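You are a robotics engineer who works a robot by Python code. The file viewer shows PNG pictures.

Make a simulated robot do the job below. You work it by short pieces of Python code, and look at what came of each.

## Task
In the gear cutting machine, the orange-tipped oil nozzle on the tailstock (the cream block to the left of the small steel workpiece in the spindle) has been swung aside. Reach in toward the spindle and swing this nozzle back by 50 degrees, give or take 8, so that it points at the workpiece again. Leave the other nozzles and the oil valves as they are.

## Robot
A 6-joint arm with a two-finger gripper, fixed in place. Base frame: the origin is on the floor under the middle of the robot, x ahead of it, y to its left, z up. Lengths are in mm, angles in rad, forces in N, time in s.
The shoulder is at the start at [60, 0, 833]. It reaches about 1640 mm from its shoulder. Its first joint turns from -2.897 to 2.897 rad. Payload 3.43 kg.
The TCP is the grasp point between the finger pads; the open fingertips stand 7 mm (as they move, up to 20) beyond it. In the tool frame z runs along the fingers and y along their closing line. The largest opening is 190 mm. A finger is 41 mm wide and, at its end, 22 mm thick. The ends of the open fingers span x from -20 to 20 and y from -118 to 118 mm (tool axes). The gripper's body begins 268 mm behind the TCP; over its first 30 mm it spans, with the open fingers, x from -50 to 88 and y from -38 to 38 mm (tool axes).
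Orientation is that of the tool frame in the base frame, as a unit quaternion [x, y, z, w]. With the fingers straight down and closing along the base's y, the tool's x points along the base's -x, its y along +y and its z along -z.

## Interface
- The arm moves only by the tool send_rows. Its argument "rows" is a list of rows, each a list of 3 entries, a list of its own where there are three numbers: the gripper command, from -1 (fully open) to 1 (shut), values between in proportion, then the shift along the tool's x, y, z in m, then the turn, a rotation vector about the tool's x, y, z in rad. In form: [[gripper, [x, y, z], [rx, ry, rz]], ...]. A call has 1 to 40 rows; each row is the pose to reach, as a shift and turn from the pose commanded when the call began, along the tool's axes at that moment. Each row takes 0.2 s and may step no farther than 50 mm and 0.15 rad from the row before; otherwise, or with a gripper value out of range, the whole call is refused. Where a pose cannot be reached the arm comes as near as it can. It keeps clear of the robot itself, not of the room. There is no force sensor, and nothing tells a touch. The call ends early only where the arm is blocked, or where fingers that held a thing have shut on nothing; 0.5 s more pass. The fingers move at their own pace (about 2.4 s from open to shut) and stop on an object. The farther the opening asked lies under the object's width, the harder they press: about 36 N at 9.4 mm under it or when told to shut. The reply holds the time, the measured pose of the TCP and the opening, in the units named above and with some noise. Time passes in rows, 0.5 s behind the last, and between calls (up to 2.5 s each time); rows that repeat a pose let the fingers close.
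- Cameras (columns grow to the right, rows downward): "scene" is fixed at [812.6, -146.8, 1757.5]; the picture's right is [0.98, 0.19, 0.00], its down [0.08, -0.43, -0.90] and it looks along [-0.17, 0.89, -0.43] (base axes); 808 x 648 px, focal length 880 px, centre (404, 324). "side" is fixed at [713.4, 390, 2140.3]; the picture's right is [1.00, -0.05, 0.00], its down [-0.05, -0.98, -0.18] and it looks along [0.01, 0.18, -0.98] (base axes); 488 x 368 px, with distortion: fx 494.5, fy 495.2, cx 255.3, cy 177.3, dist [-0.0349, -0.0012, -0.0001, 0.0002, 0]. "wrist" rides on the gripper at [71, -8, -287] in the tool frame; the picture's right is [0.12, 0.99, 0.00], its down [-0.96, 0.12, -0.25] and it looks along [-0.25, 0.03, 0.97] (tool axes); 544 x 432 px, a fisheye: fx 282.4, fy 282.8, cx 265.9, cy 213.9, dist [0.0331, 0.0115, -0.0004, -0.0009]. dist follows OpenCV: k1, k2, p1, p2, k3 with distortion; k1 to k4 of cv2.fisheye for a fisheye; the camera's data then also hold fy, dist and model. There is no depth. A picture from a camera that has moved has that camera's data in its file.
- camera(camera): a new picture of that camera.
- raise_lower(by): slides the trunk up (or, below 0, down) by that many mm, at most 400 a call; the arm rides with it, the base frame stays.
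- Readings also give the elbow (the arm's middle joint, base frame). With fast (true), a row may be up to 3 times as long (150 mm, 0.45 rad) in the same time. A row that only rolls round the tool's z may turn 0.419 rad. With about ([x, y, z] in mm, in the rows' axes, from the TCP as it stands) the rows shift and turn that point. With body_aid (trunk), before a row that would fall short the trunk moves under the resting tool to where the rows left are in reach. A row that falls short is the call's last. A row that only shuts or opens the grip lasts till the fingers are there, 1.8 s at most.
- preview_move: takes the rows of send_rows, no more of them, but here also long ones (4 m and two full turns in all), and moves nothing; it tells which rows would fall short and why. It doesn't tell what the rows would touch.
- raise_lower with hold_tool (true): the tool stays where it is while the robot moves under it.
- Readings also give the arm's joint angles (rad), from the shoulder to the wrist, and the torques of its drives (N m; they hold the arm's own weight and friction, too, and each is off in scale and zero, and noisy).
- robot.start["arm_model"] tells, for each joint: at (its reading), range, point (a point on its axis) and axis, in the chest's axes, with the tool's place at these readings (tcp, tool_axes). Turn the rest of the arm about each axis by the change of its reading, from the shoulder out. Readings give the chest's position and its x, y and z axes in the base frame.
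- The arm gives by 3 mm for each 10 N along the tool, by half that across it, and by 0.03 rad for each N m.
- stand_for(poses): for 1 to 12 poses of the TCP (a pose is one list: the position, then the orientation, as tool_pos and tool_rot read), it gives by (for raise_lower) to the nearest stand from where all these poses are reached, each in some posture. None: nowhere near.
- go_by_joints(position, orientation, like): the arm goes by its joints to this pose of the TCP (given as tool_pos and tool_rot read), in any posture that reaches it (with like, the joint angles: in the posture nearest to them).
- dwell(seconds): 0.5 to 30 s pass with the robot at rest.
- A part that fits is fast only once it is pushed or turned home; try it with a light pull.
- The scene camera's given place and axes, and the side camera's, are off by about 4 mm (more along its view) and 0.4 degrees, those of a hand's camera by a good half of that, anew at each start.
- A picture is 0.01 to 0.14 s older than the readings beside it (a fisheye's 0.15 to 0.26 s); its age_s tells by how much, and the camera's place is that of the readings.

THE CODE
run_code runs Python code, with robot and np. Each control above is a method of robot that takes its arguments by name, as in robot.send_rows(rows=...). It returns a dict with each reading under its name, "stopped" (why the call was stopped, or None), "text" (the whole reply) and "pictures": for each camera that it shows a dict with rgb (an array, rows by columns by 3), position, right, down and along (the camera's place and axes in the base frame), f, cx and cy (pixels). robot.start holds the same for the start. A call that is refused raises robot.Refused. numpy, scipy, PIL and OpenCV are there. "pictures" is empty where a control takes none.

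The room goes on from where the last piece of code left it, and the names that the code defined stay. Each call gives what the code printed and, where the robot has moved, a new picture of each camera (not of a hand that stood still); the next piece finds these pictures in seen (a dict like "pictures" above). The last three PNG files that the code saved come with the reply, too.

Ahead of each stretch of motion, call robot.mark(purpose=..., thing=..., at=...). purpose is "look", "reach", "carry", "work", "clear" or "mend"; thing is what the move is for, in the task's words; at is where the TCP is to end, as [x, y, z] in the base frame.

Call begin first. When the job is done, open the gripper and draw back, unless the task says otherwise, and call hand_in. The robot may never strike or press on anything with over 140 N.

Request:
begin()

```text
The code runs in /workdir/runs/start0.
time: 0.0
tool_pos: [455.4, 374.3, 1375.3]
tool_rot: [0.0, 1.0, 0.0, 0.001]
finger_gap: 189.9
joint angles: [-0.756, 0.07, 0.0, 1.073, 0.0, 1.998, 0.756]
joint torques: [-3.91, -27.04, 0.85, -17.91, -0.11, 0.0, -0.47]
elbow: [130.8, 67.6, 1535.5]
trunk travel left (down, up): [-208.0, 32.0]
chest position: [0.0, -0.2, 832.6]
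chest axes: [[1.0, 0.0004, 0.0], [-0.0004, 1.0, -0.0002], [0.0, 0.0002, 1.0]]
at 0 s; pictures: scene, wrist, side
```

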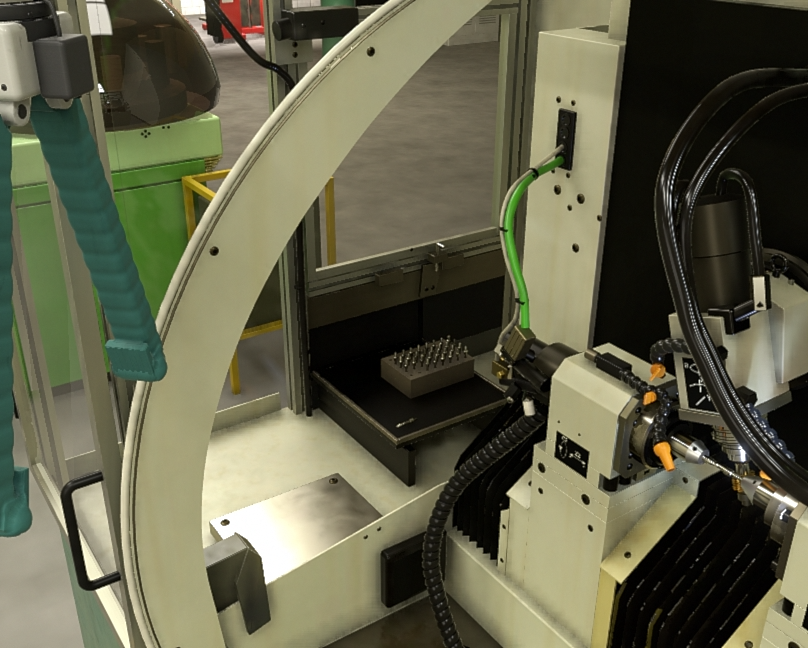

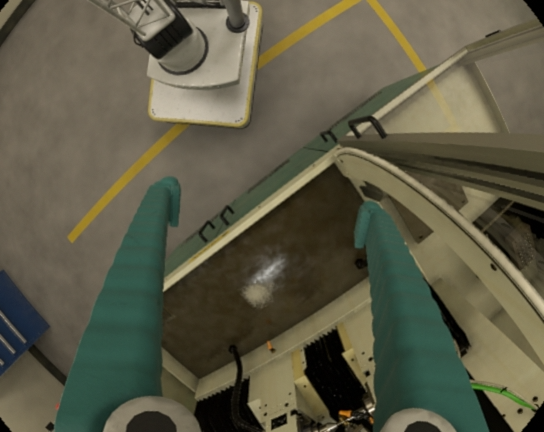

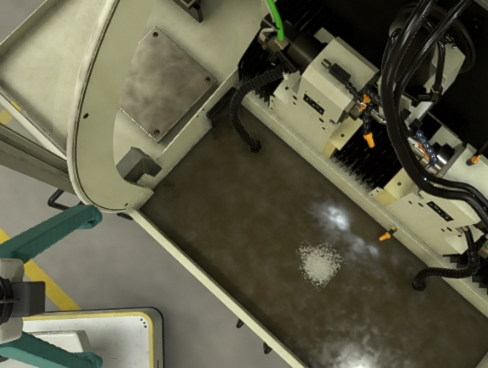

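```python
from PIL import Image
import cv2, json
S=robot.start
for k,v in S.items():
    if k!='pictures' and k!='text': print(k,v)
for n,p in S['pictures'].items():
    print(n,{k:v for k,v in p.items() if k!='rgb'})
def crop(p,x0,y0,x1,y1,s,name,grid=None):
    im=Image.fromarray(np.asarray(p['rgb']).astype(np.uint8)).crop((x0,y0,x1,y1)).resize(((x1-x0)*s,(y1-y0)*s),Image.BICUBIC)
    im.save(name); return im
crop(S['pictures']['scene'],560,310,808,540,5,'a.png')
crop(S['pictures']['side'],300,40,488,210,6,'b.png')
```

```text
stopped None
time 0.0
tool_pos [455.4, 374.3, 1375.3]
tool_rot [0.0, 1.0, 0.0, 0.001]
finger_gap 189.9
joint angles [-0.756, 0.07, 0.0, 1.073, 0.0, 1.998, 0.756]
joint torques [-3.91, -27.04, 0.85, -17.91, -0.11, 0.0, -0.47]
elbow [130.8, 67.6, 1535.5]
trunk travel left (down, up) [-208.0, 32.0]
chest position [0.0, -0.2, 832.6]
chest axes [[1.0, 0.0004, 0.0], [-0.0004, 1.0, -0.0002], [0.0, 0.0002, 1.0]]
arm_model {'at': [-0.75573, 0.07016, 0.0, 1.07373, 0.0, 1.9977, 0.75555], 'range': [[-2.86234, 2.86234], [-1.46608, 2.05949], [0.0, 0.0], [0.03491, 2.56563], [-2.86234, 2.86234], [-2.00713, 2.00713], [-3.00197, 3.00197]], 'point': [[60.0, -0.1, -214.3], [60.0, -0.1, 0.1], [70.8, 10.0, 211.9], [130.7, 66.4, 702.6], [224.9, 155.2, 813.8], [455.8, 372.7, 958.1], [455.8, 372.7, 888.1]], 'axis': [[0.0, 0.0002, -1.0], [-0.6858, 0.7278, 0.0001], [0.0, 0.0, 0.0], [-0.6858, 0.7278, 0.0001], [0.6625, 0.6242, 0.4141], [-0.6858, 0.7278, 0.0001], [0.0, 0.0002, -1.0]], 'slides': [False, False, False, False, False, False, False], 'tcp': [455.8, 372.7, 543.1], 'tool_axes': [[-1.0, -0.0002, 0.0], [-0.0002, 1.0, 0.0002], [0.0, 0.0002, -1.0]]}
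scene {'position': array([ 812.6, -146.8, 1757.5]), 'right': array([0.9821, 0.1884, 0.    ]), 'down': array([ 0.0816, -0.4252, -0.9014]), 'along': array([-0.1698,  0.8853, -0.4329]), 'f': 880.1, 'cx': 404.0, 'cy': 324.0, 'age_s': 0.095}
wrist {'position': array([ 384.6,  365.1, 1663.5]), 'right': array([-0.119 ,  0.9929, -0.    ]), 'down': array([0.9619, 0.1153, 0.2477]), 'along': array([ 0.2459,  0.0294, -0.9688]), 'f': 282.4, 'cx': 265.9, 'cy': 213.9, 'fy': 282.8, 'dist': array([ 0.0331,  0.0115, -0.0004, -0.0009]), 'model': 'fisheye', 'age_s': 0.181}
side {'position': array([ 713.4,  390. , 2140.3]), 'right': array([ 0.9988, -0.049 ,  0.    ]), 'down': array([-0.0482, -0.9825, -0.1798]), 'along': array([ 0.0088,  0.1796, -0.9837]), 'f': 494.5, 'cx': 255.3, 'cy': 177.3, 'fy': 495.2, 'dist': array([-0.0349, -0.0012, -0.0001,  0.0002,  0.    ]), 'model': 'radial', 'age_s': 0.113}
at 0 s; pictures: a.png, b.png
```

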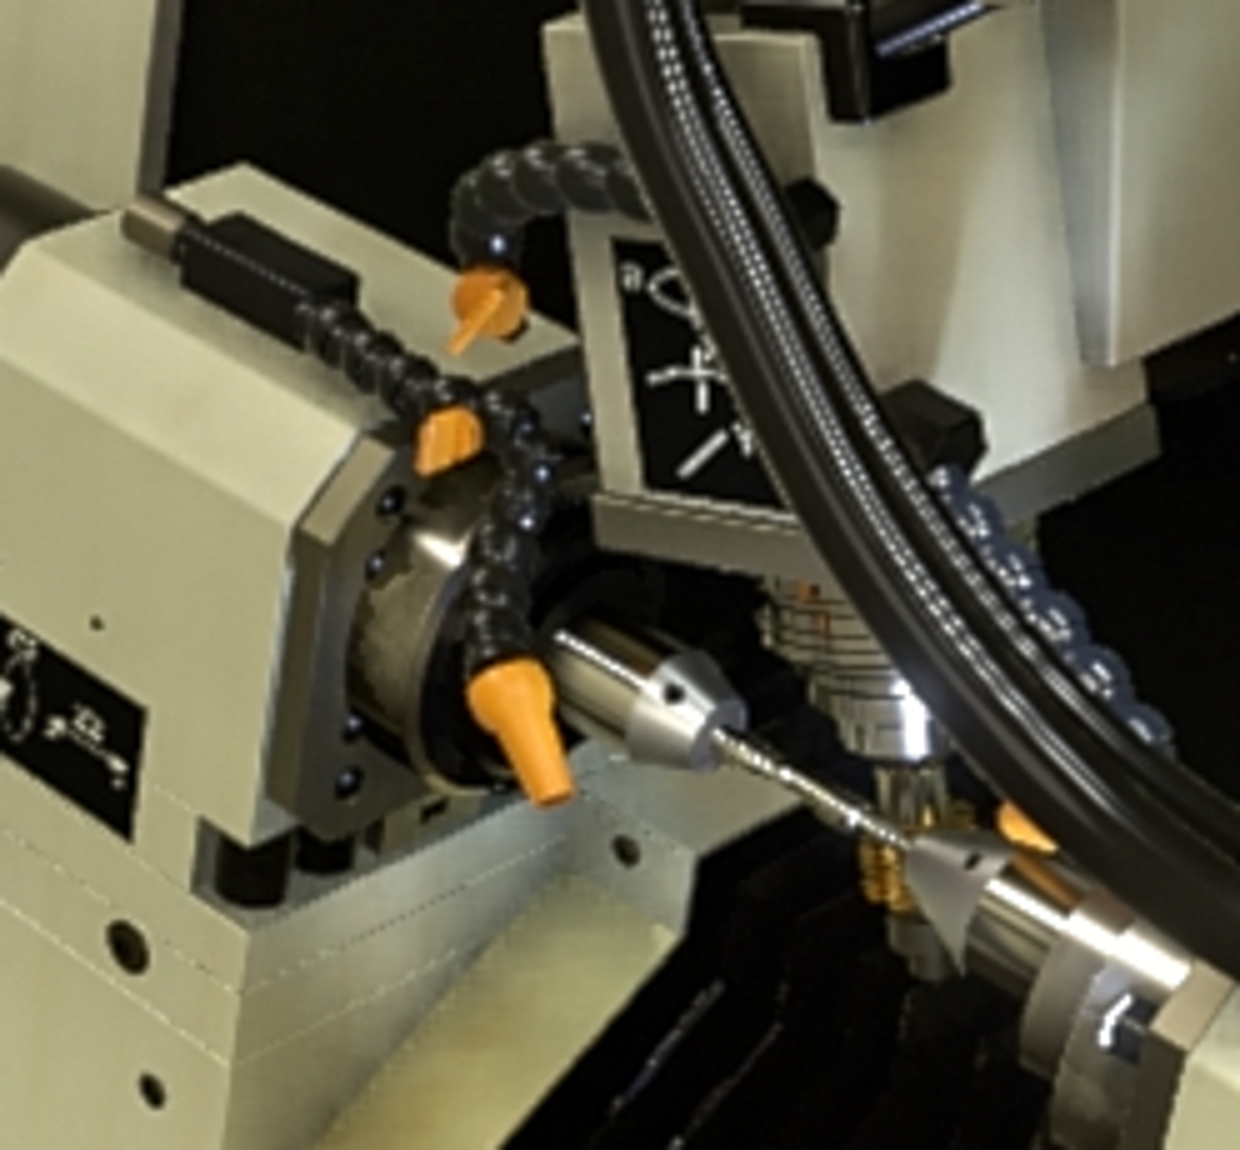

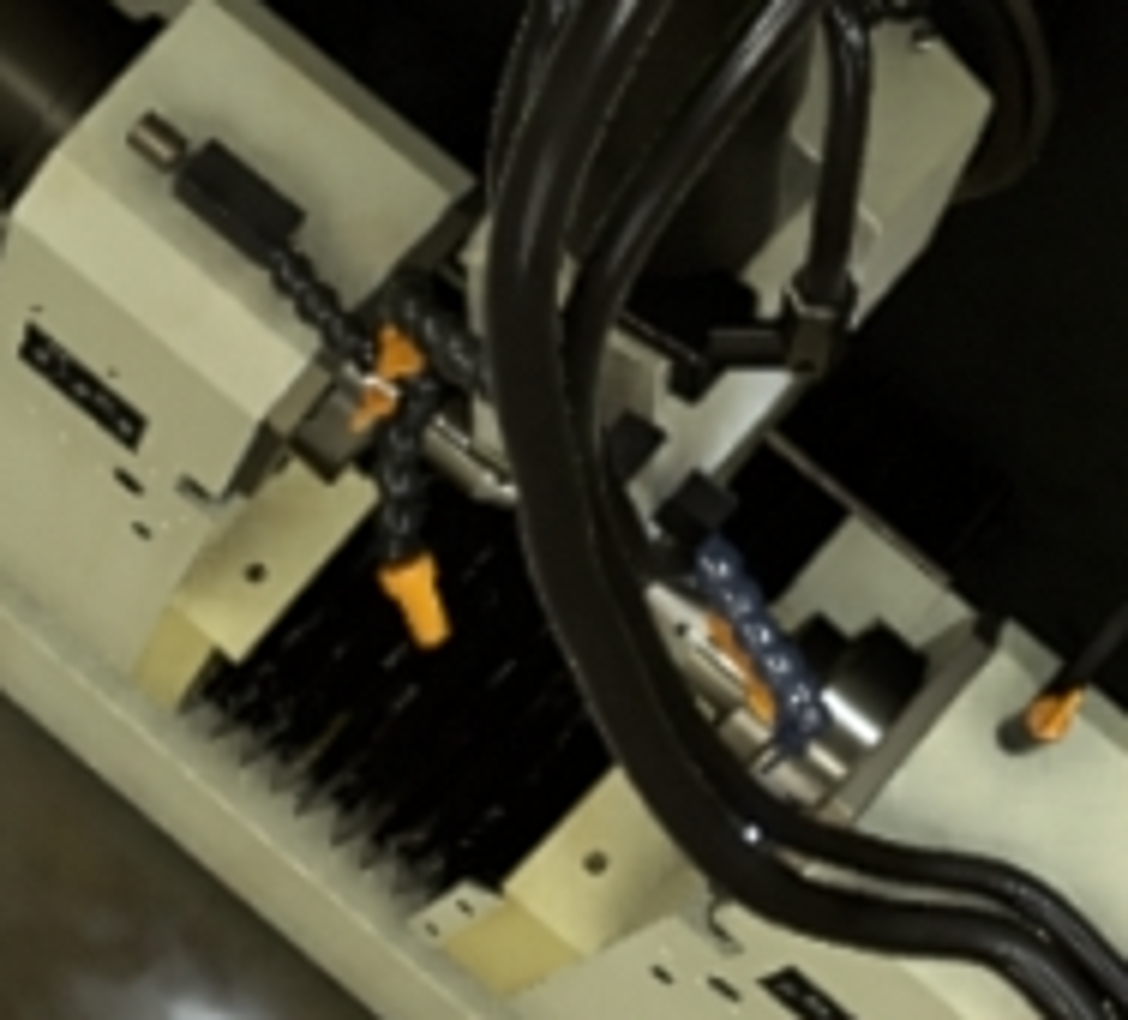

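```python
from scipy.spatial.transform import Rotation as Rot
from scipy.optimize import least_squares
def Kof(p): return np.array([[p['f'],0,p['cx']],[0,p.get('fy',p['f']),p['cy']],[0,0,1.]])
def Rof(p): return np.array([p['right'],p['down'],p['along']],float)
def ray(p,uv):
    uv=np.array(uv,float).reshape(1,1,2); m=p.get('model')
    if m=='fisheye': n=cv2.fisheye.undistortPoints(uv,Kof(p),np.array(p['dist'],float))[0,0]
    elif m=='radial': n=cv2.undistortPoints(uv,Kof(p),np.array(p['dist'],float))[0,0]
    else: n=(uv[0,0]-[p['cx'],p['cy']])/p['f']
    d=Rof(p).T@np.array([n[0],n[1],1]); return np.array(p['position'],float),d/np.linalg.norm(d)
def proj(p,X):
    X=np.array(X,float).reshape(-1,3); c=(X-p['position'])@Rof(p).T; m=p.get('model')
    if m=='fisheye': return cv2.fisheye.projectPoints(c.reshape(-1,1,3),np.zeros(3),np.zeros(3),Kof(p),np.array(p['dist'],float))[0].reshape(-1,2)
    return cv2.projectPoints(c.reshape(-1,1,3),np.zeros(3),np.zeros(3),Kof(p),np.array(p['dist'],float) if m else np.zeros(5))[0].reshape(-1,2)
def tri(obs):
    A=np.zeros((3,3));b=np.zeros(3);rs=[ray(p,uv) for p,uv in obs]
    for o,d in rs:
        M=np.eye(3)-np.outer(d,d);A+=M;b+=M@o
    X=np.linalg.solve(A,b)
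    return X,[round(float(np.linalg.norm(np.cross(X-o,d))),1) for o,d in rs]
def avg(name,n=8):
    ps=[robot.camera(camera=name)['pictures'][name] for _ in range(n)]
    p=dict(ps[-1]);p['rgb']=np.mean([q['rgb'] for q in ps],0);return p
np.set_printoptions(precision=1,suppress=True)
sc0=avg('scene');sd0=avg('side');w0=avg('wrist',4)
A=lambda x,y:(560+x/5-.5,310+y/5-.5)
B=lambda x,y:(300+x/6-.5,40+y/6-.5)
pts={'tip':(A(553,797),B(434,642)),'nozbase':(A(508,680),B(406,570)),'valve1':(A(447,440),B(373,405)),'valve2':(A(490,303),B(398,352)),'fit':(A(135,215),B(140,130)),'hose0':(A(310,320),B(278,265)),'bend':(A(525,440),B(420,395)),'hole':(A(625,850),B(255,572)),'corner':(A(243,162),B(212,-5)),'tc':(A(360,430),B(312,352)),'spindlehole':(A(972,860),B(682,628)),'lab1':(A(145,710),B(147,420)),'lab2':(A(132,842),B(135,450))}
for k,(a,b) in pts.items(): print(k,*tri([(sc0,a),(sd0,b)]))
def crop(p,x0,y0,x1,y1,s,name,g=1.0,marks=None):
    a=(255*(np.clip(np.asarray(p['rgb'],float),0,255)/255)**g).astype(np.uint8)
    im=np.array(Image.fromarray(a).crop((x0,y0,x1,y1)).resize(((x1-x0)*s,(y1-y0)*s),Image.LANCZOS))
    if marks is not None:
        for u,v in proj(p,marks): cv2.circle(im,(int((u+.5-x0)*s),int((v+.5-y0)*s)),3,(0,255,255),-1)
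    Image.fromarray(im).save(name)
crop(sc0,610,360,730,480,10,'a.png',.6)
crop(sd0,335,70,415,160,13,'b.png',.6)
crop(w0,260,340,400,432,8,'c.png',.7)
```

```text
tip [ 934.6  596.8 1262.5] [2.2, 2.2]
nozbase [ 925.4  616.4 1275.5] [1.7, 1.7]
valve1 [ 913.   659.4 1303.9] [1.9, 1.9]
valve2 [ 916.7  665.9 1332.2] [0.1, 0.1]
fit [ 850.6  748.7 1303.6] [2.2, 2.2]
hose0 [ 887.7  703.5 1305.2] [2.6, 2.6]
bend [ 927.9  661.9 1304. ] [1.3, 1.3]
hole [ 922.9  631.3 1223.8] [30.8, 30.8]
corner [ 876.4  794.3 1296.8] [2.9, 2.9]
tc [ 898.4  680.3 1292.7] [2.5, 2.5]
spindlehole [1013.1  598.9 1256.9] [2.1, 2.1]
lab1 [ 860.7  686.8 1213.7] [1.8, 1.8]
lab2 [ 861.3  687.9 1178. ] [2.1, 2.1]
at 0 s; pictures: a.png, b.png, c.png
```

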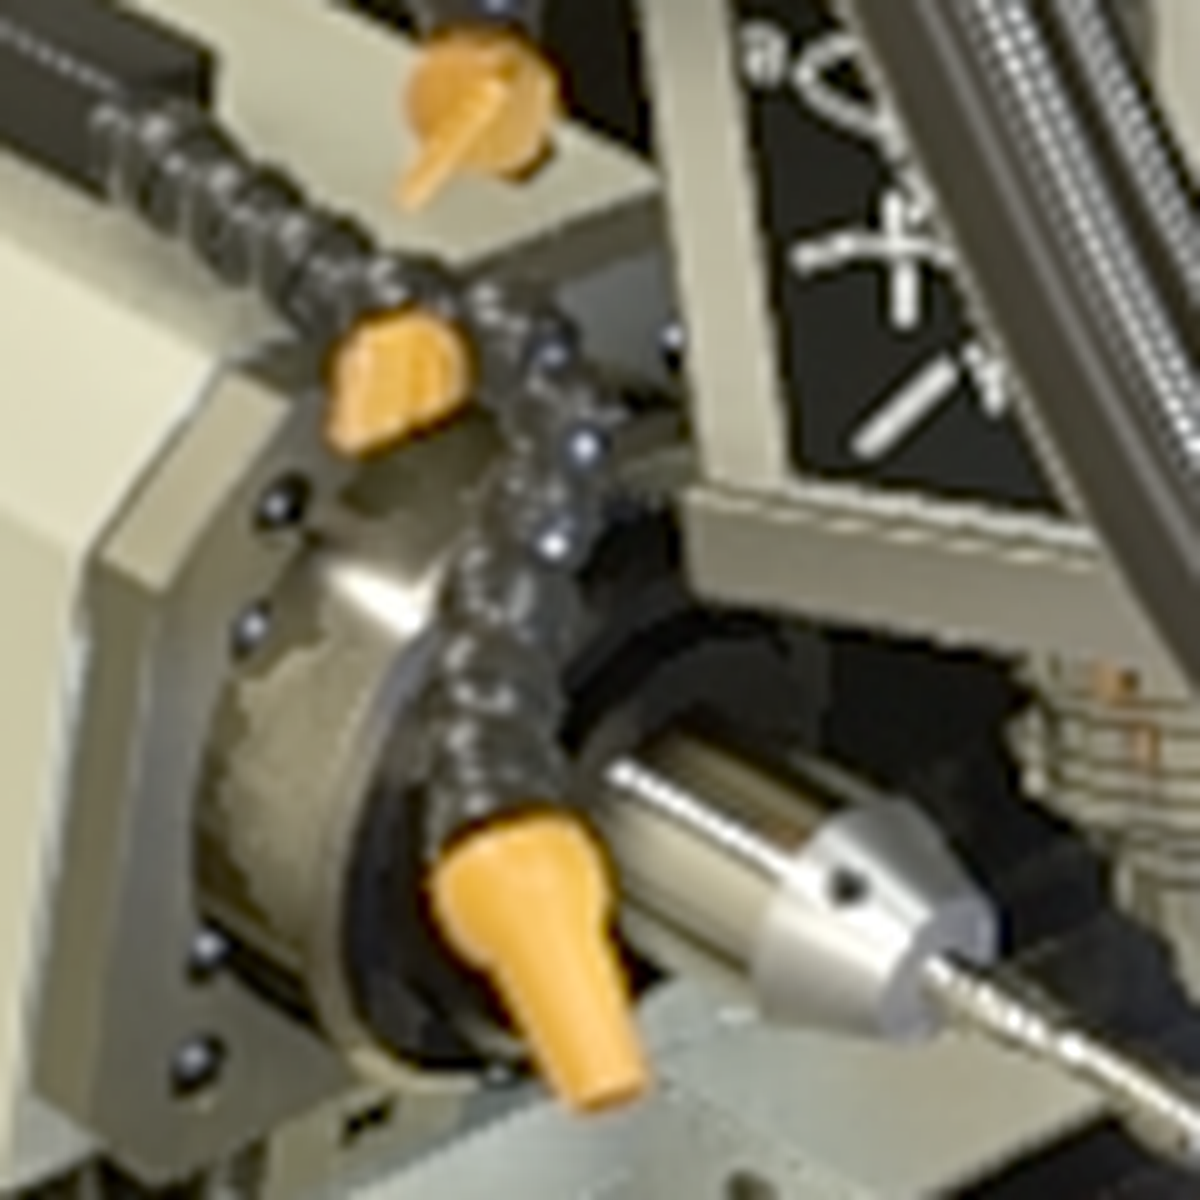

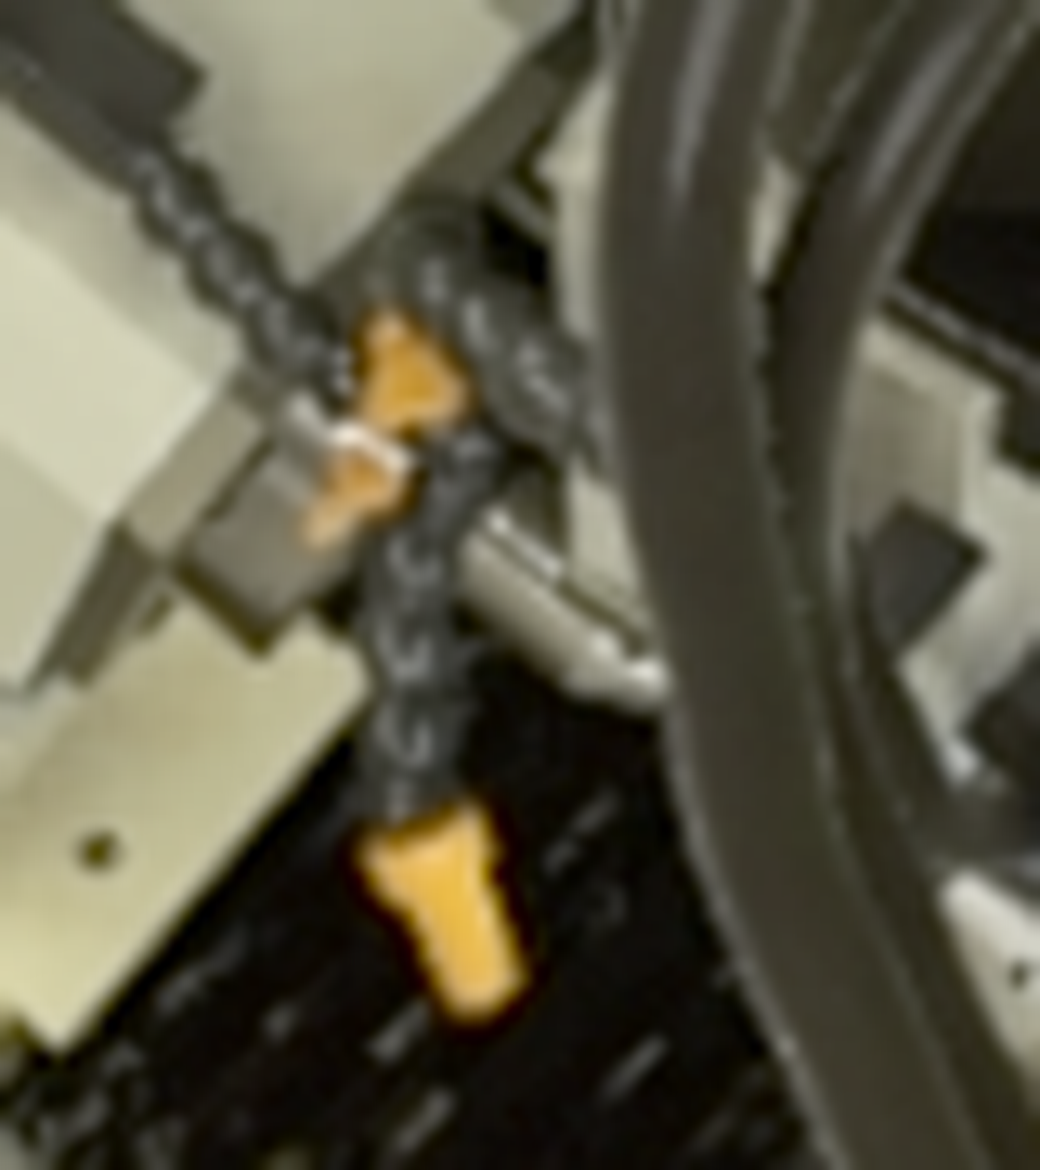

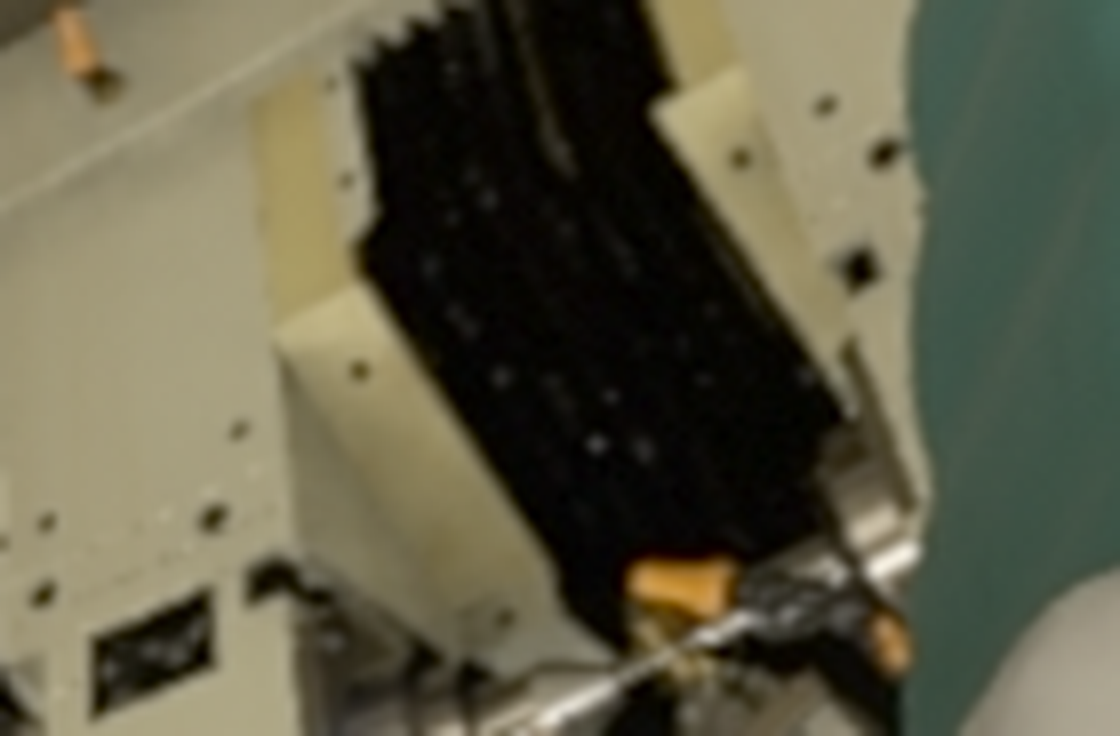

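```python
crop(sd0,0,0,488,368,3,'a.png',.65)
crop(sc0,500,40,808,560,3,'b.png',.6)
crop(w0,0,0,544,432,3,'c.png',.7)
```

```text
at 0 s; pictures: a.png, b.png, c.png
```

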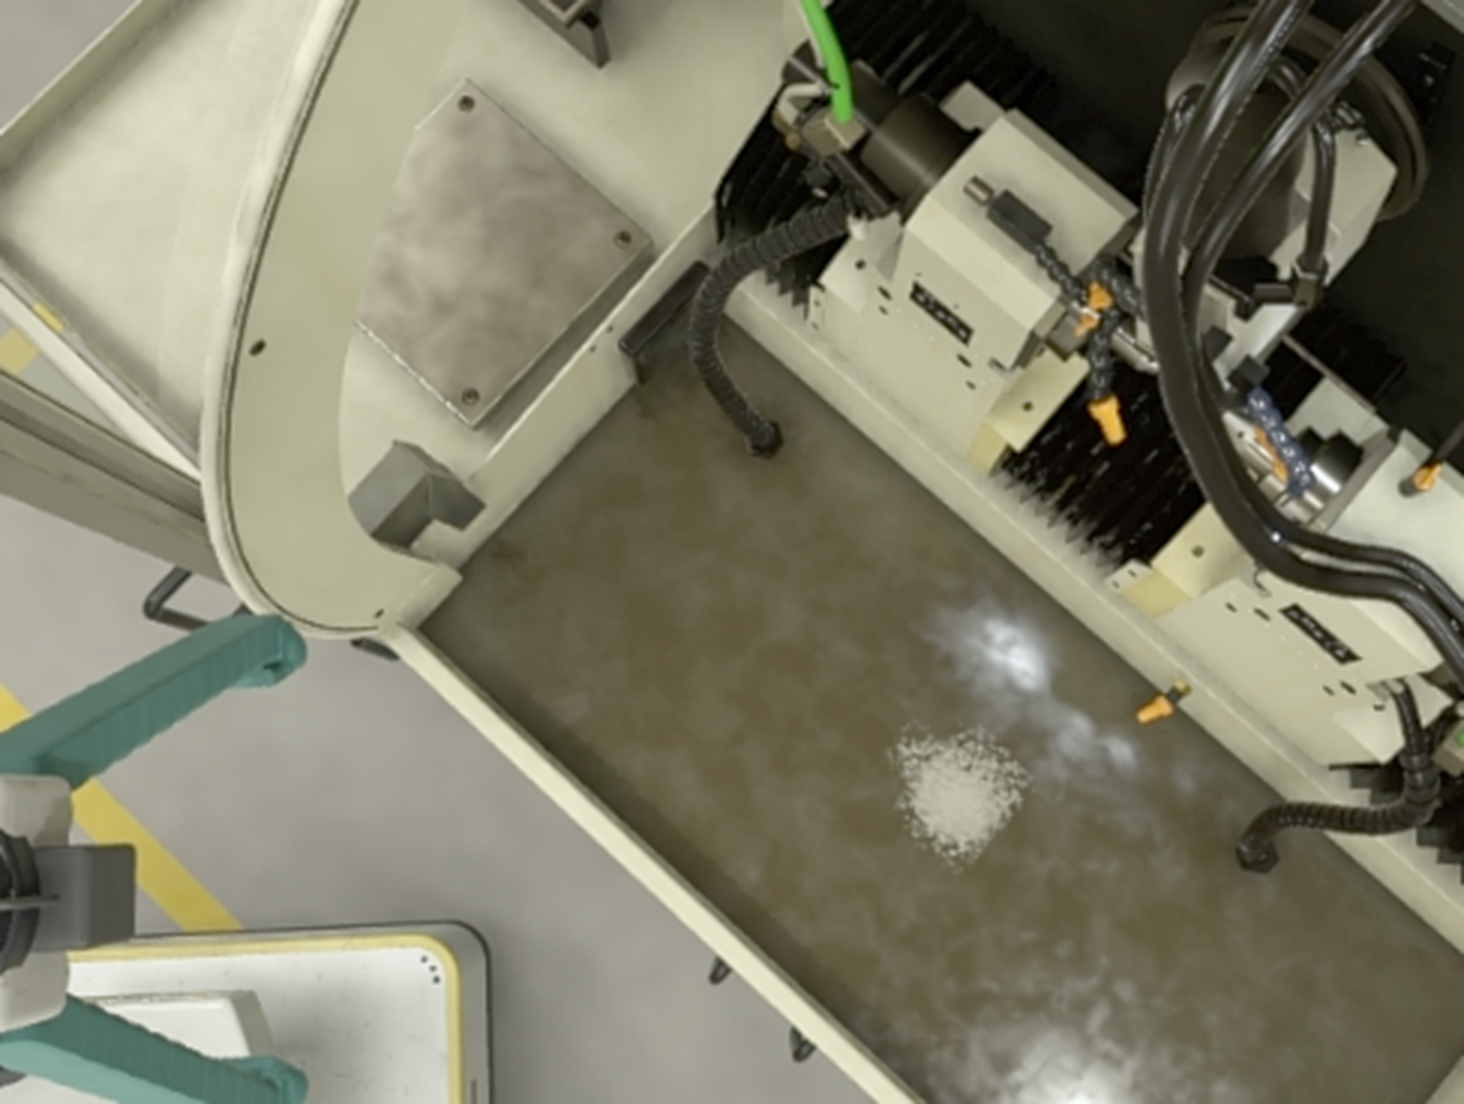

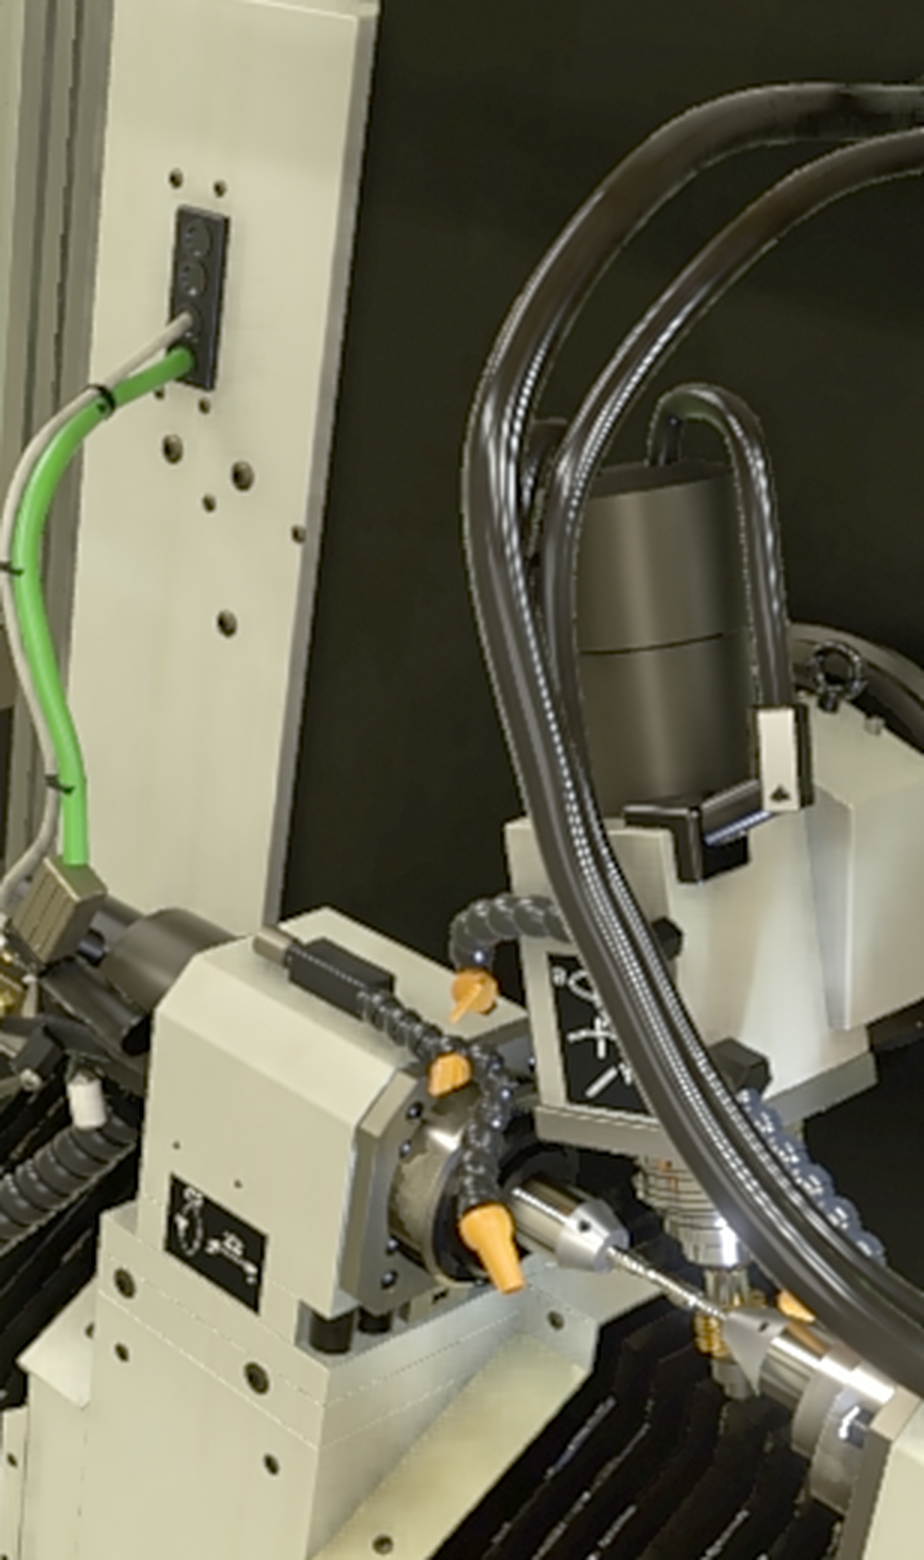

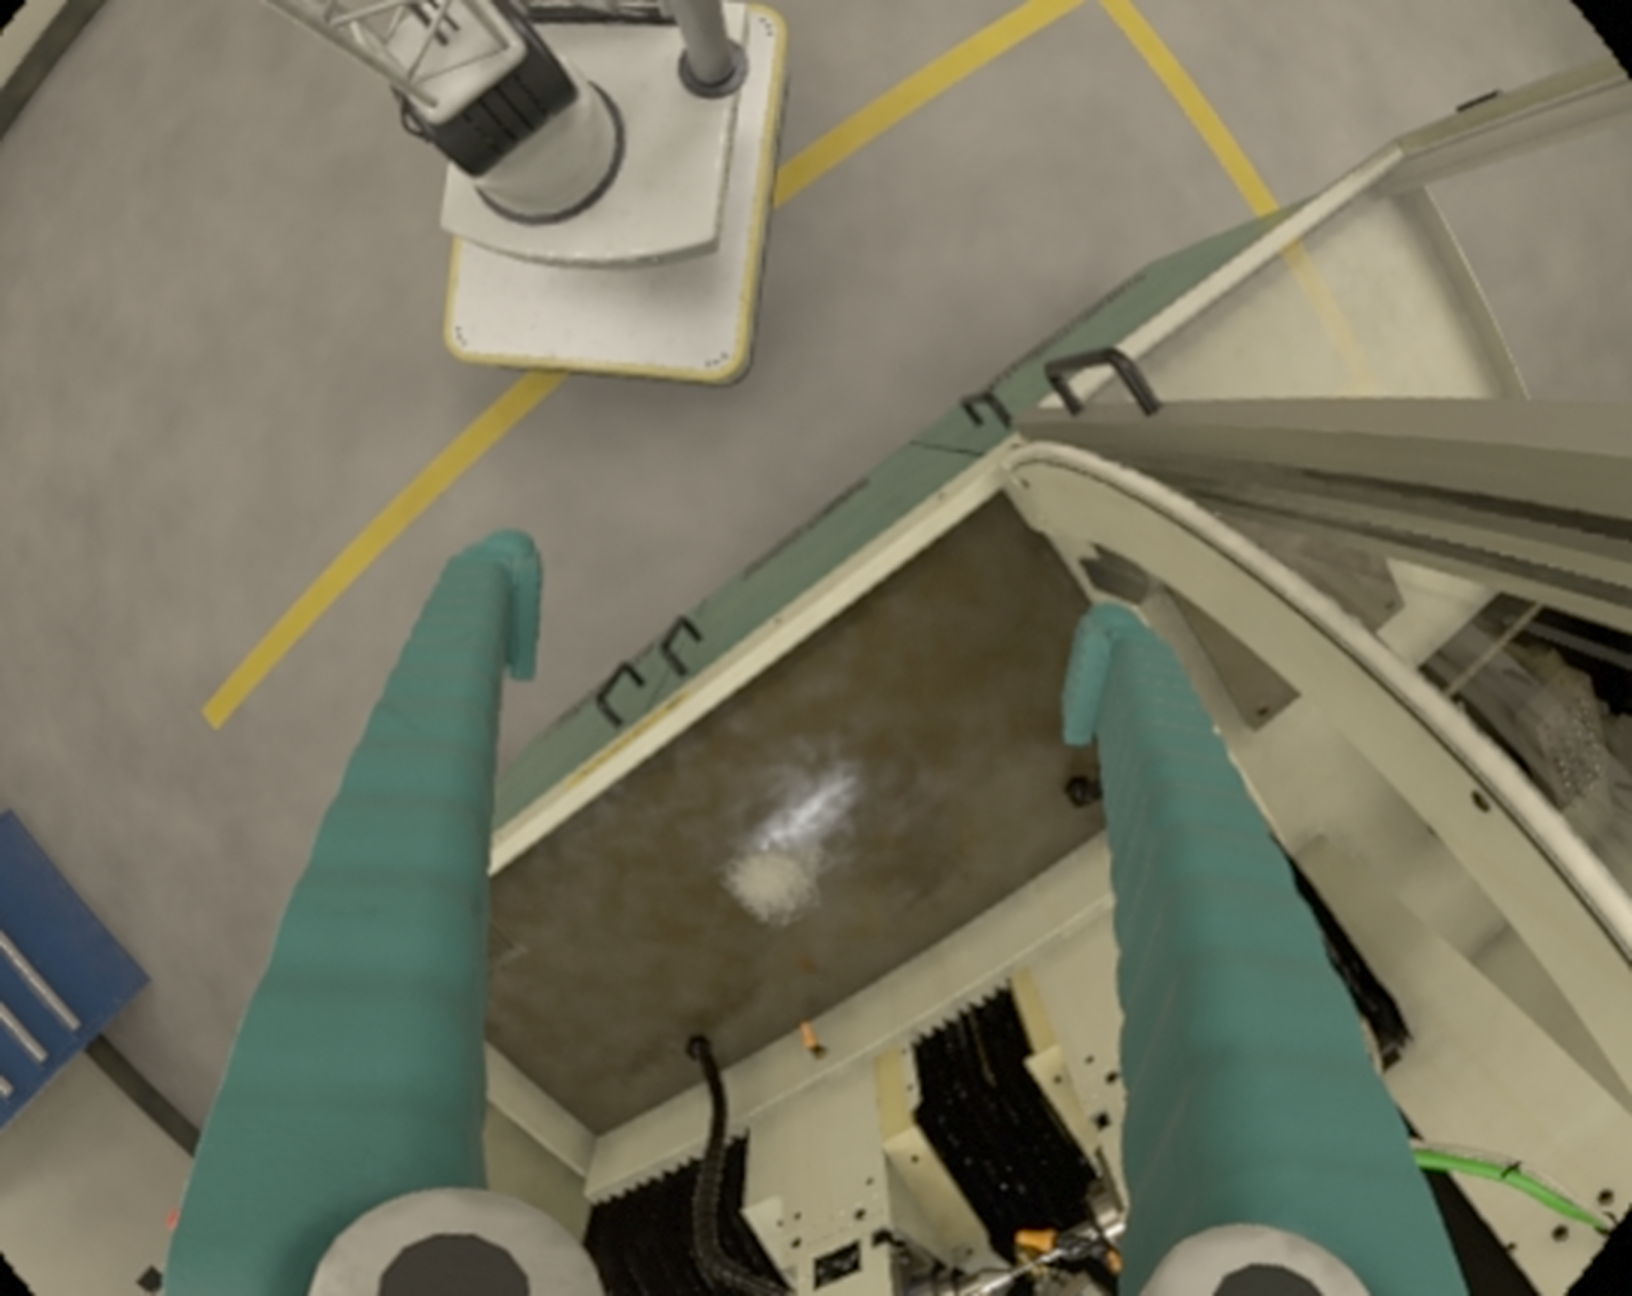

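```python
D=lambda x,y:(x/3-.5,y/3-.5)
E=lambda x,y:(500+x/3-.5,40+y/3-.5)
def onz(p,uv,z):
    o,d=ray(p,uv);return o+d*(z-o[2])/d[2]
a=onz(sd0,D(395,625),850);b=onz(sd0,D(912,1100),850);print('front edge',a,b,np.degrees(np.arctan2(*(b-a)[1::-1])))
a=onz(sd0,D(728,315),850);b=onz(sd0,D(1464,958),850);print('edge2',np.degrees(np.arctan2(*(b-a)[1::-1])))
print('arc bolt',tri([(sc0,(214,251)),(sd0,D(258,347)),(w0,D(1480,800))]))
print('plate screw',tri([(sc0,(333,481)),(sd0,D(466,103))]))
print('tip3',tri([(sc0,A(553,797)),(sd0,B(434,642)),(w0,(260+632/8-.5,340+580/8-.5))]))
def curve(pts,f,n=300):
    P=np.array([f(*p) for p in pts]);t=np.r_[0,np.cumsum(np.linalg.norm(np.diff(P,axis=0),axis=1))]
    s=np.linspace(0,t[-1],n);return np.c_[np.interp(s,t,P[:,0]),np.interp(s,t,P[:,1])]
def match(p1,pts1,p2,c2):
    out=[]
    for q in pts1:
        r=[tri([(p1,q),(p2,c)]) for c in c2];i=np.argmin([x[1][0] for x in r]);out.append(r[i][0]);print(np.array(q),r[i])
    return np.array(out)
c2=curve([(1280,10),(1220,100),(1175,200),(1165,280),(1180,380),(1220,480),(1270,550),(1320,578),(1400,590),(1460,660)],D)
hose=match(sc0,[E(*p) for p in [(600,220),(510,380),(492,500),(520,700),(570,880),(650,1070),(740,1215),(830,1320),(900,1375)]],sd0,c2)
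c2=curve([(330,0),(270,160),(225,310),(207,450),(215,540),(255,605),(320,632),(380,630)],D)
print('arc');arc=match(sc0,[(385,0),(300,80),(230,175),(175,285),(135,400),(122,500),(125,600)],sd0,c2)
for k,(a,b) in {'quillcone':(A(675,690),B(485,480)),'headcorner':(A(595,495),B(472,430)),'hex2':(A(930,420),B(698,510)),'hex1':(A(810,210),B(635,440)),'headtop':(A(545,28),B(468,258)),'noz2':(A(1005,815),B(712,622)),'blue0':(A(945,482),B(715,560))}.items(): print(k,tri([(sc0,a),(sd0,b)]))
W=lambda x,y:(260+x/8-.5,340+y/8-.5)
print('work',match(sc0,[A(720,740),A(800,790),A(905,850)],w0,curve([(780,600),(540,720)],W)))
```

```text
front edge [394.9 560.2 850. ] [821.5 142.4 850. ] -44.405470597529956
edge2 -44.95279374692982
arc bolt (array([ 471.7,  623.8, 1441.9]), [1.8, 2.0, 2.1])
plate screw (array([ 465.2, 1036.5,  873.2]), [1.9, 1.9])
tip3 (array([ 934.7,  599. , 1257.1]), [3.2, 3.6, 3.4])
[699.5 112.8] (array([ 922.5,  676.7, 1587.7]), [0.1, 0.1])
[669.5 166.2] (array([ 898.2,  632.6, 1549.9]), [0.0, 0.0])
[663.5 206.2] (array([ 896.6,  605.9, 1522.5]), [1.9, 1.9])
[672.8 272.8] (array([ 916.5,  631.8, 1452.2]), [3.1, 3.1])
[689.5 332.8] (array([ 940.8,  657.3, 1380.5]), [0.5, 0.5])
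[716.2 396.2] (array([ 959.,  578., 1357.]), [0.0, 0.0])
[746.2 444.5] (array([ 983.1,  541.1, 1332.5]), [0.0, 0.0])
[776.2 479.5] (array([1140.7,  976.1, 1010.2]), [0.1, 0.1])
[799.5 497.8] (array([1205. , 1062.4,  923.6]), [0.2, 0.2])
arc
[385   0] (array([ 609.2,  666.3, 1682.9]), [30.0, 30.0])
[300  80] (array([ 548.1,  694.5, 1600.5]), [0.1, 0.1])
[230 175] (array([ 491.1,  636. , 1519. ]), [0.1, 0.1])
[175 285] (array([ 441.8,  592.6, 1417.7]), [0.1, 0.1])
[135 400] (array([ 402.8,  554.5, 1304.6]), [0.6, 0.6])
[122 500] (array([ 361.1,  566.7, 1166.3]), [0.0, 0.0])
[125 600] (array([ 356.5,  546. , 1041.3]), [0.1, 0.1])
quillcone (array([ 960.4,  649.4, 1255.6]), [1.0, 1.0])
headcorner (array([ 942.5,  652. , 1298.8]), [2.4, 2.4])
hex2 (array([ 992.3,  611.8, 1344.4]), [1.2, 1.2])
hex1 (array([ 965.8,  621.9, 1380.5]), [0.2, 0.2])
headtop (array([ 921.5,  670.8, 1391.7]), [1.4, 1.4])
noz2 (array([1017.5,  597.5, 1269.1]), [2.8, 2.8])
blue0 (array([ 995.4,  598.4, 1339.5]), [2.9, 2.9])
[703.5 457.5] (array([ 974. ,  662.7, 1235.2]), [1.1, 1.1])
[719.5 467.5] (array([ 993.9,  672.5, 1219.6]), [0.2, 0.2])
[740.5 479.5] (array([1016. ,  668.3, 1210.4]), [0.0, 0.0])
work [[ 974.   662.7 1235.2]
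 [ 993.9  672.5 1219.6]
 [1016.   668.3 1210.4]]
at 0 s; pictures: none, as the robot has not moved
```

```python
from scipy.spatial.transform import Slerp
U=np.array([.7071,-.7071,0]);V=np.array([.7071,.7071,0]);Z=np.array([0,0,1.])
uv=lambda X:np.array(X)@np.array([U,V,Z]).T
xyz=lambda q:np.array(q)@np.array([U,V,Z])
def ori(az,pitch):
    a,p=np.radians([az,pitch]);z=np.array([np.cos(a)*np.cos(p),np.sin(a)*np.cos(p),-np.sin(p)]);y=np.array([-np.sin(a),np.cos(a),0])
    return Rot.from_matrix(np.c_[np.cross(y,z),y,z])
cmdP=np.array(S['tool_pos']);cmdR=Rot.from_quat(S['tool_rot'])
def rows_of(path):
    return [[float(g),(cmdR.inv().apply(P-cmdP)/1000).tolist(),(cmdR.inv()*R).as_rotvec().tolist()] for g,P,R in path]
def go(path):
    global cmdP,cmdR,last
    last=robot.send_rows(rows=rows_of(path));cmdP,cmdR=np.array(path[-1][1]),path[-1][2]
    print(last['text']);print('cmd',cmdP,'rot err mrad',1000*(cmdR.inv()*Rot.from_quat(last['tool_rot'])).as_rotvec());return last
ease=lambda n:(1-np.cos(np.pi*np.arange(1,n+1)/n))/2
R1=ori(35,20);N=np.array([926,614,1274.])
P1=N-R1.apply([0,0,135]);print(P1,uv(P1))
sl=Slerp([0,1],Rot.concatenate([cmdR,R1]));off=np.array([0,0,-120.])
a0=cmdP+cmdR.apply(off);a1=P1+R1.apply(off)
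path=[(-1+1.15*(i+1)/16,a0+(a1-a0)*s-sl(s).apply(off),sl(s)) for i,s in enumerate(ease(16))]
for g,P,R in path: print(round(g,2),P,uv(P),uv(P+R.apply([0,0,-415])))
print(robot.preview_move(rows=rows_of(path))['text'])
```

```text
[ 822.1  541.2 1320.2] [ 198.6  964.  1320.2]
-0.93 [ 459.4  375.7 1374. ] [  59.2  590.5 1374. ] [  56.3  585.5 1789. ]
-0.86 [ 471.2  379.9 1370.3] [  64.5  601.9 1370.3] [  55.1  583.8 1784.8]
-0.78 [ 490.4  386.9 1364.7] [  73.1  620.3 1364.7] [  53.5  581.  1777.3]
-0.71 [ 515.9  396.6 1357.7] [  84.4  645.3 1357.7] [  52.   577.  1765.7]
-0.64 [ 546.8  408.7 1350.1] [  97.7  675.6 1350.1] [  51.2  572.2 1749.3]
-0.57 [ 581.5  422.8 1342.6] [ 112.2  710.1 1342.6] [  52.   567.1 1727.5]
-0.5 [ 618.2  438.5 1336. ] [ 127.   747.2 1336. ] [  55.   562.3 1700.4]
-0.43 [ 655.3  455.2 1330.5] [ 141.5  785.3 1330.5] [  60.6  558.7 1668.6]
-0.35 [ 691.1  472.1 1326.4] [ 154.9  822.5 1326.4] [  68.7  557.  1633.5]
-0.28 [ 724.2  488.4 1323.6] [ 166.7  857.4 1323.6] [  79.1  557.6 1596.9]
-0.21 [ 753.3  503.4 1321.8] [ 176.7  888.6 1321.8] [  91.   560.5 1561.1]
-0.14 [ 777.8  516.4 1320.9] [ 184.8  915.2 1320.9] [ 103.   565.1 1528.3]
-0.07 [ 797.1  527.1 1320.4] [ 190.9  936.3 1320.4] [ 114.1  570.4 1500.6]
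0.01 [ 811.   534.9 1320.2] [ 195.2  951.6 1320.2] [ 123.1  575.3 1479.6]
0.08 [ 819.3  539.6 1320.2] [ 197.8  960.9 1320.2] [ 128.9  578.7 1466.5]
0.15 [ 822.1  541.2 1320.2] [ 198.6  964.  1320.2] [ 130.9  580.  1462.1]
every row is in reach
at 0 s; pictures: scene, wrist, side
```

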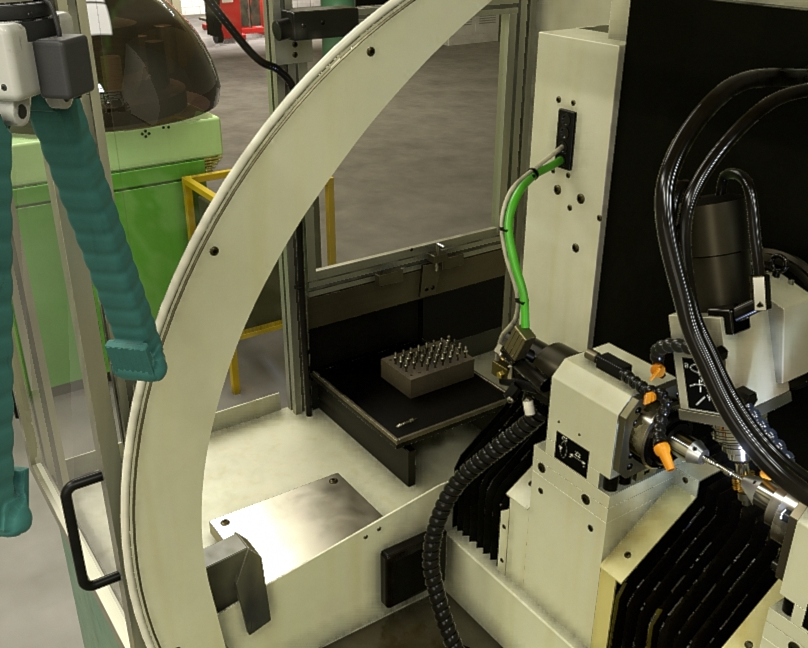

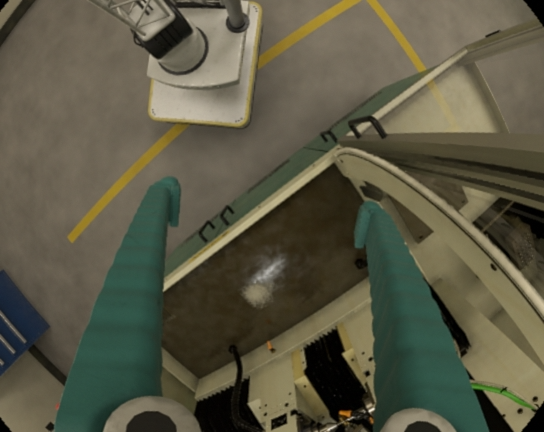

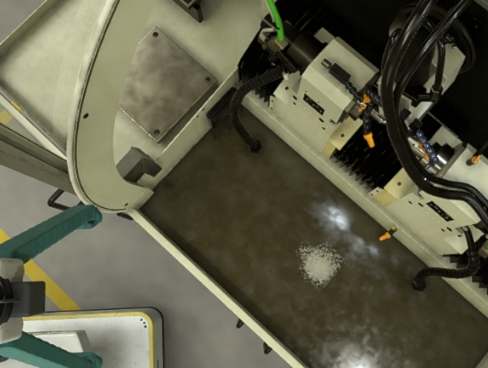

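```python
robot.mark(purpose="reach",thing="orange-tipped oil nozzle on the tailstock",at=P1.tolist())
go(path)
sc1=avg('scene',6);sd1=avg('side',6);w1=avg('wrist',8)
print(proj(w1,[N]))
crop(w1,200,170,340,310,8,'a.png',.65)
crop(sc1,400,280,808,560,3,'b.png',.7,marks=[last['tool_pos']])
crop(sd1,230,60,450,260,5,'c.png',.7,marks=[last['tool_pos']])
```

```text
time: 3.8
tool_pos: [822.5, 539.9, 1319.6]
tool_rot: [-0.247, 0.782, 0.172, 0.546]
finger_gap: 80.2
joint angles: [-0.62, -0.016, 0.0, 1.834, -0.08, 0.105, 0.082]
joint torques: [-3.6, -24.0, 1.06, -21.26, -0.1, -1.89, -0.29]
elbow: [86.4, 20.8, 1541.8]
joints allow a turn about the tool's z of: [3.142, -3.142]
trunk travel left (down, up): [-208.0, 32.0]
chest position: [0.0, -0.3, 832.6]
chest axes: [[1.0, 0.0, 0.0], [0.0, 1.0, -0.0001], [0.0, 0.0001, 1.0]]
cmd [ 822.1  541.2 1320.2] rot err mrad [-0.2  2.9 -0.8]
[[267.4 192.3]]
at 4 s; pictures: scene, wrist, side, a.png, b.png, c.png
```

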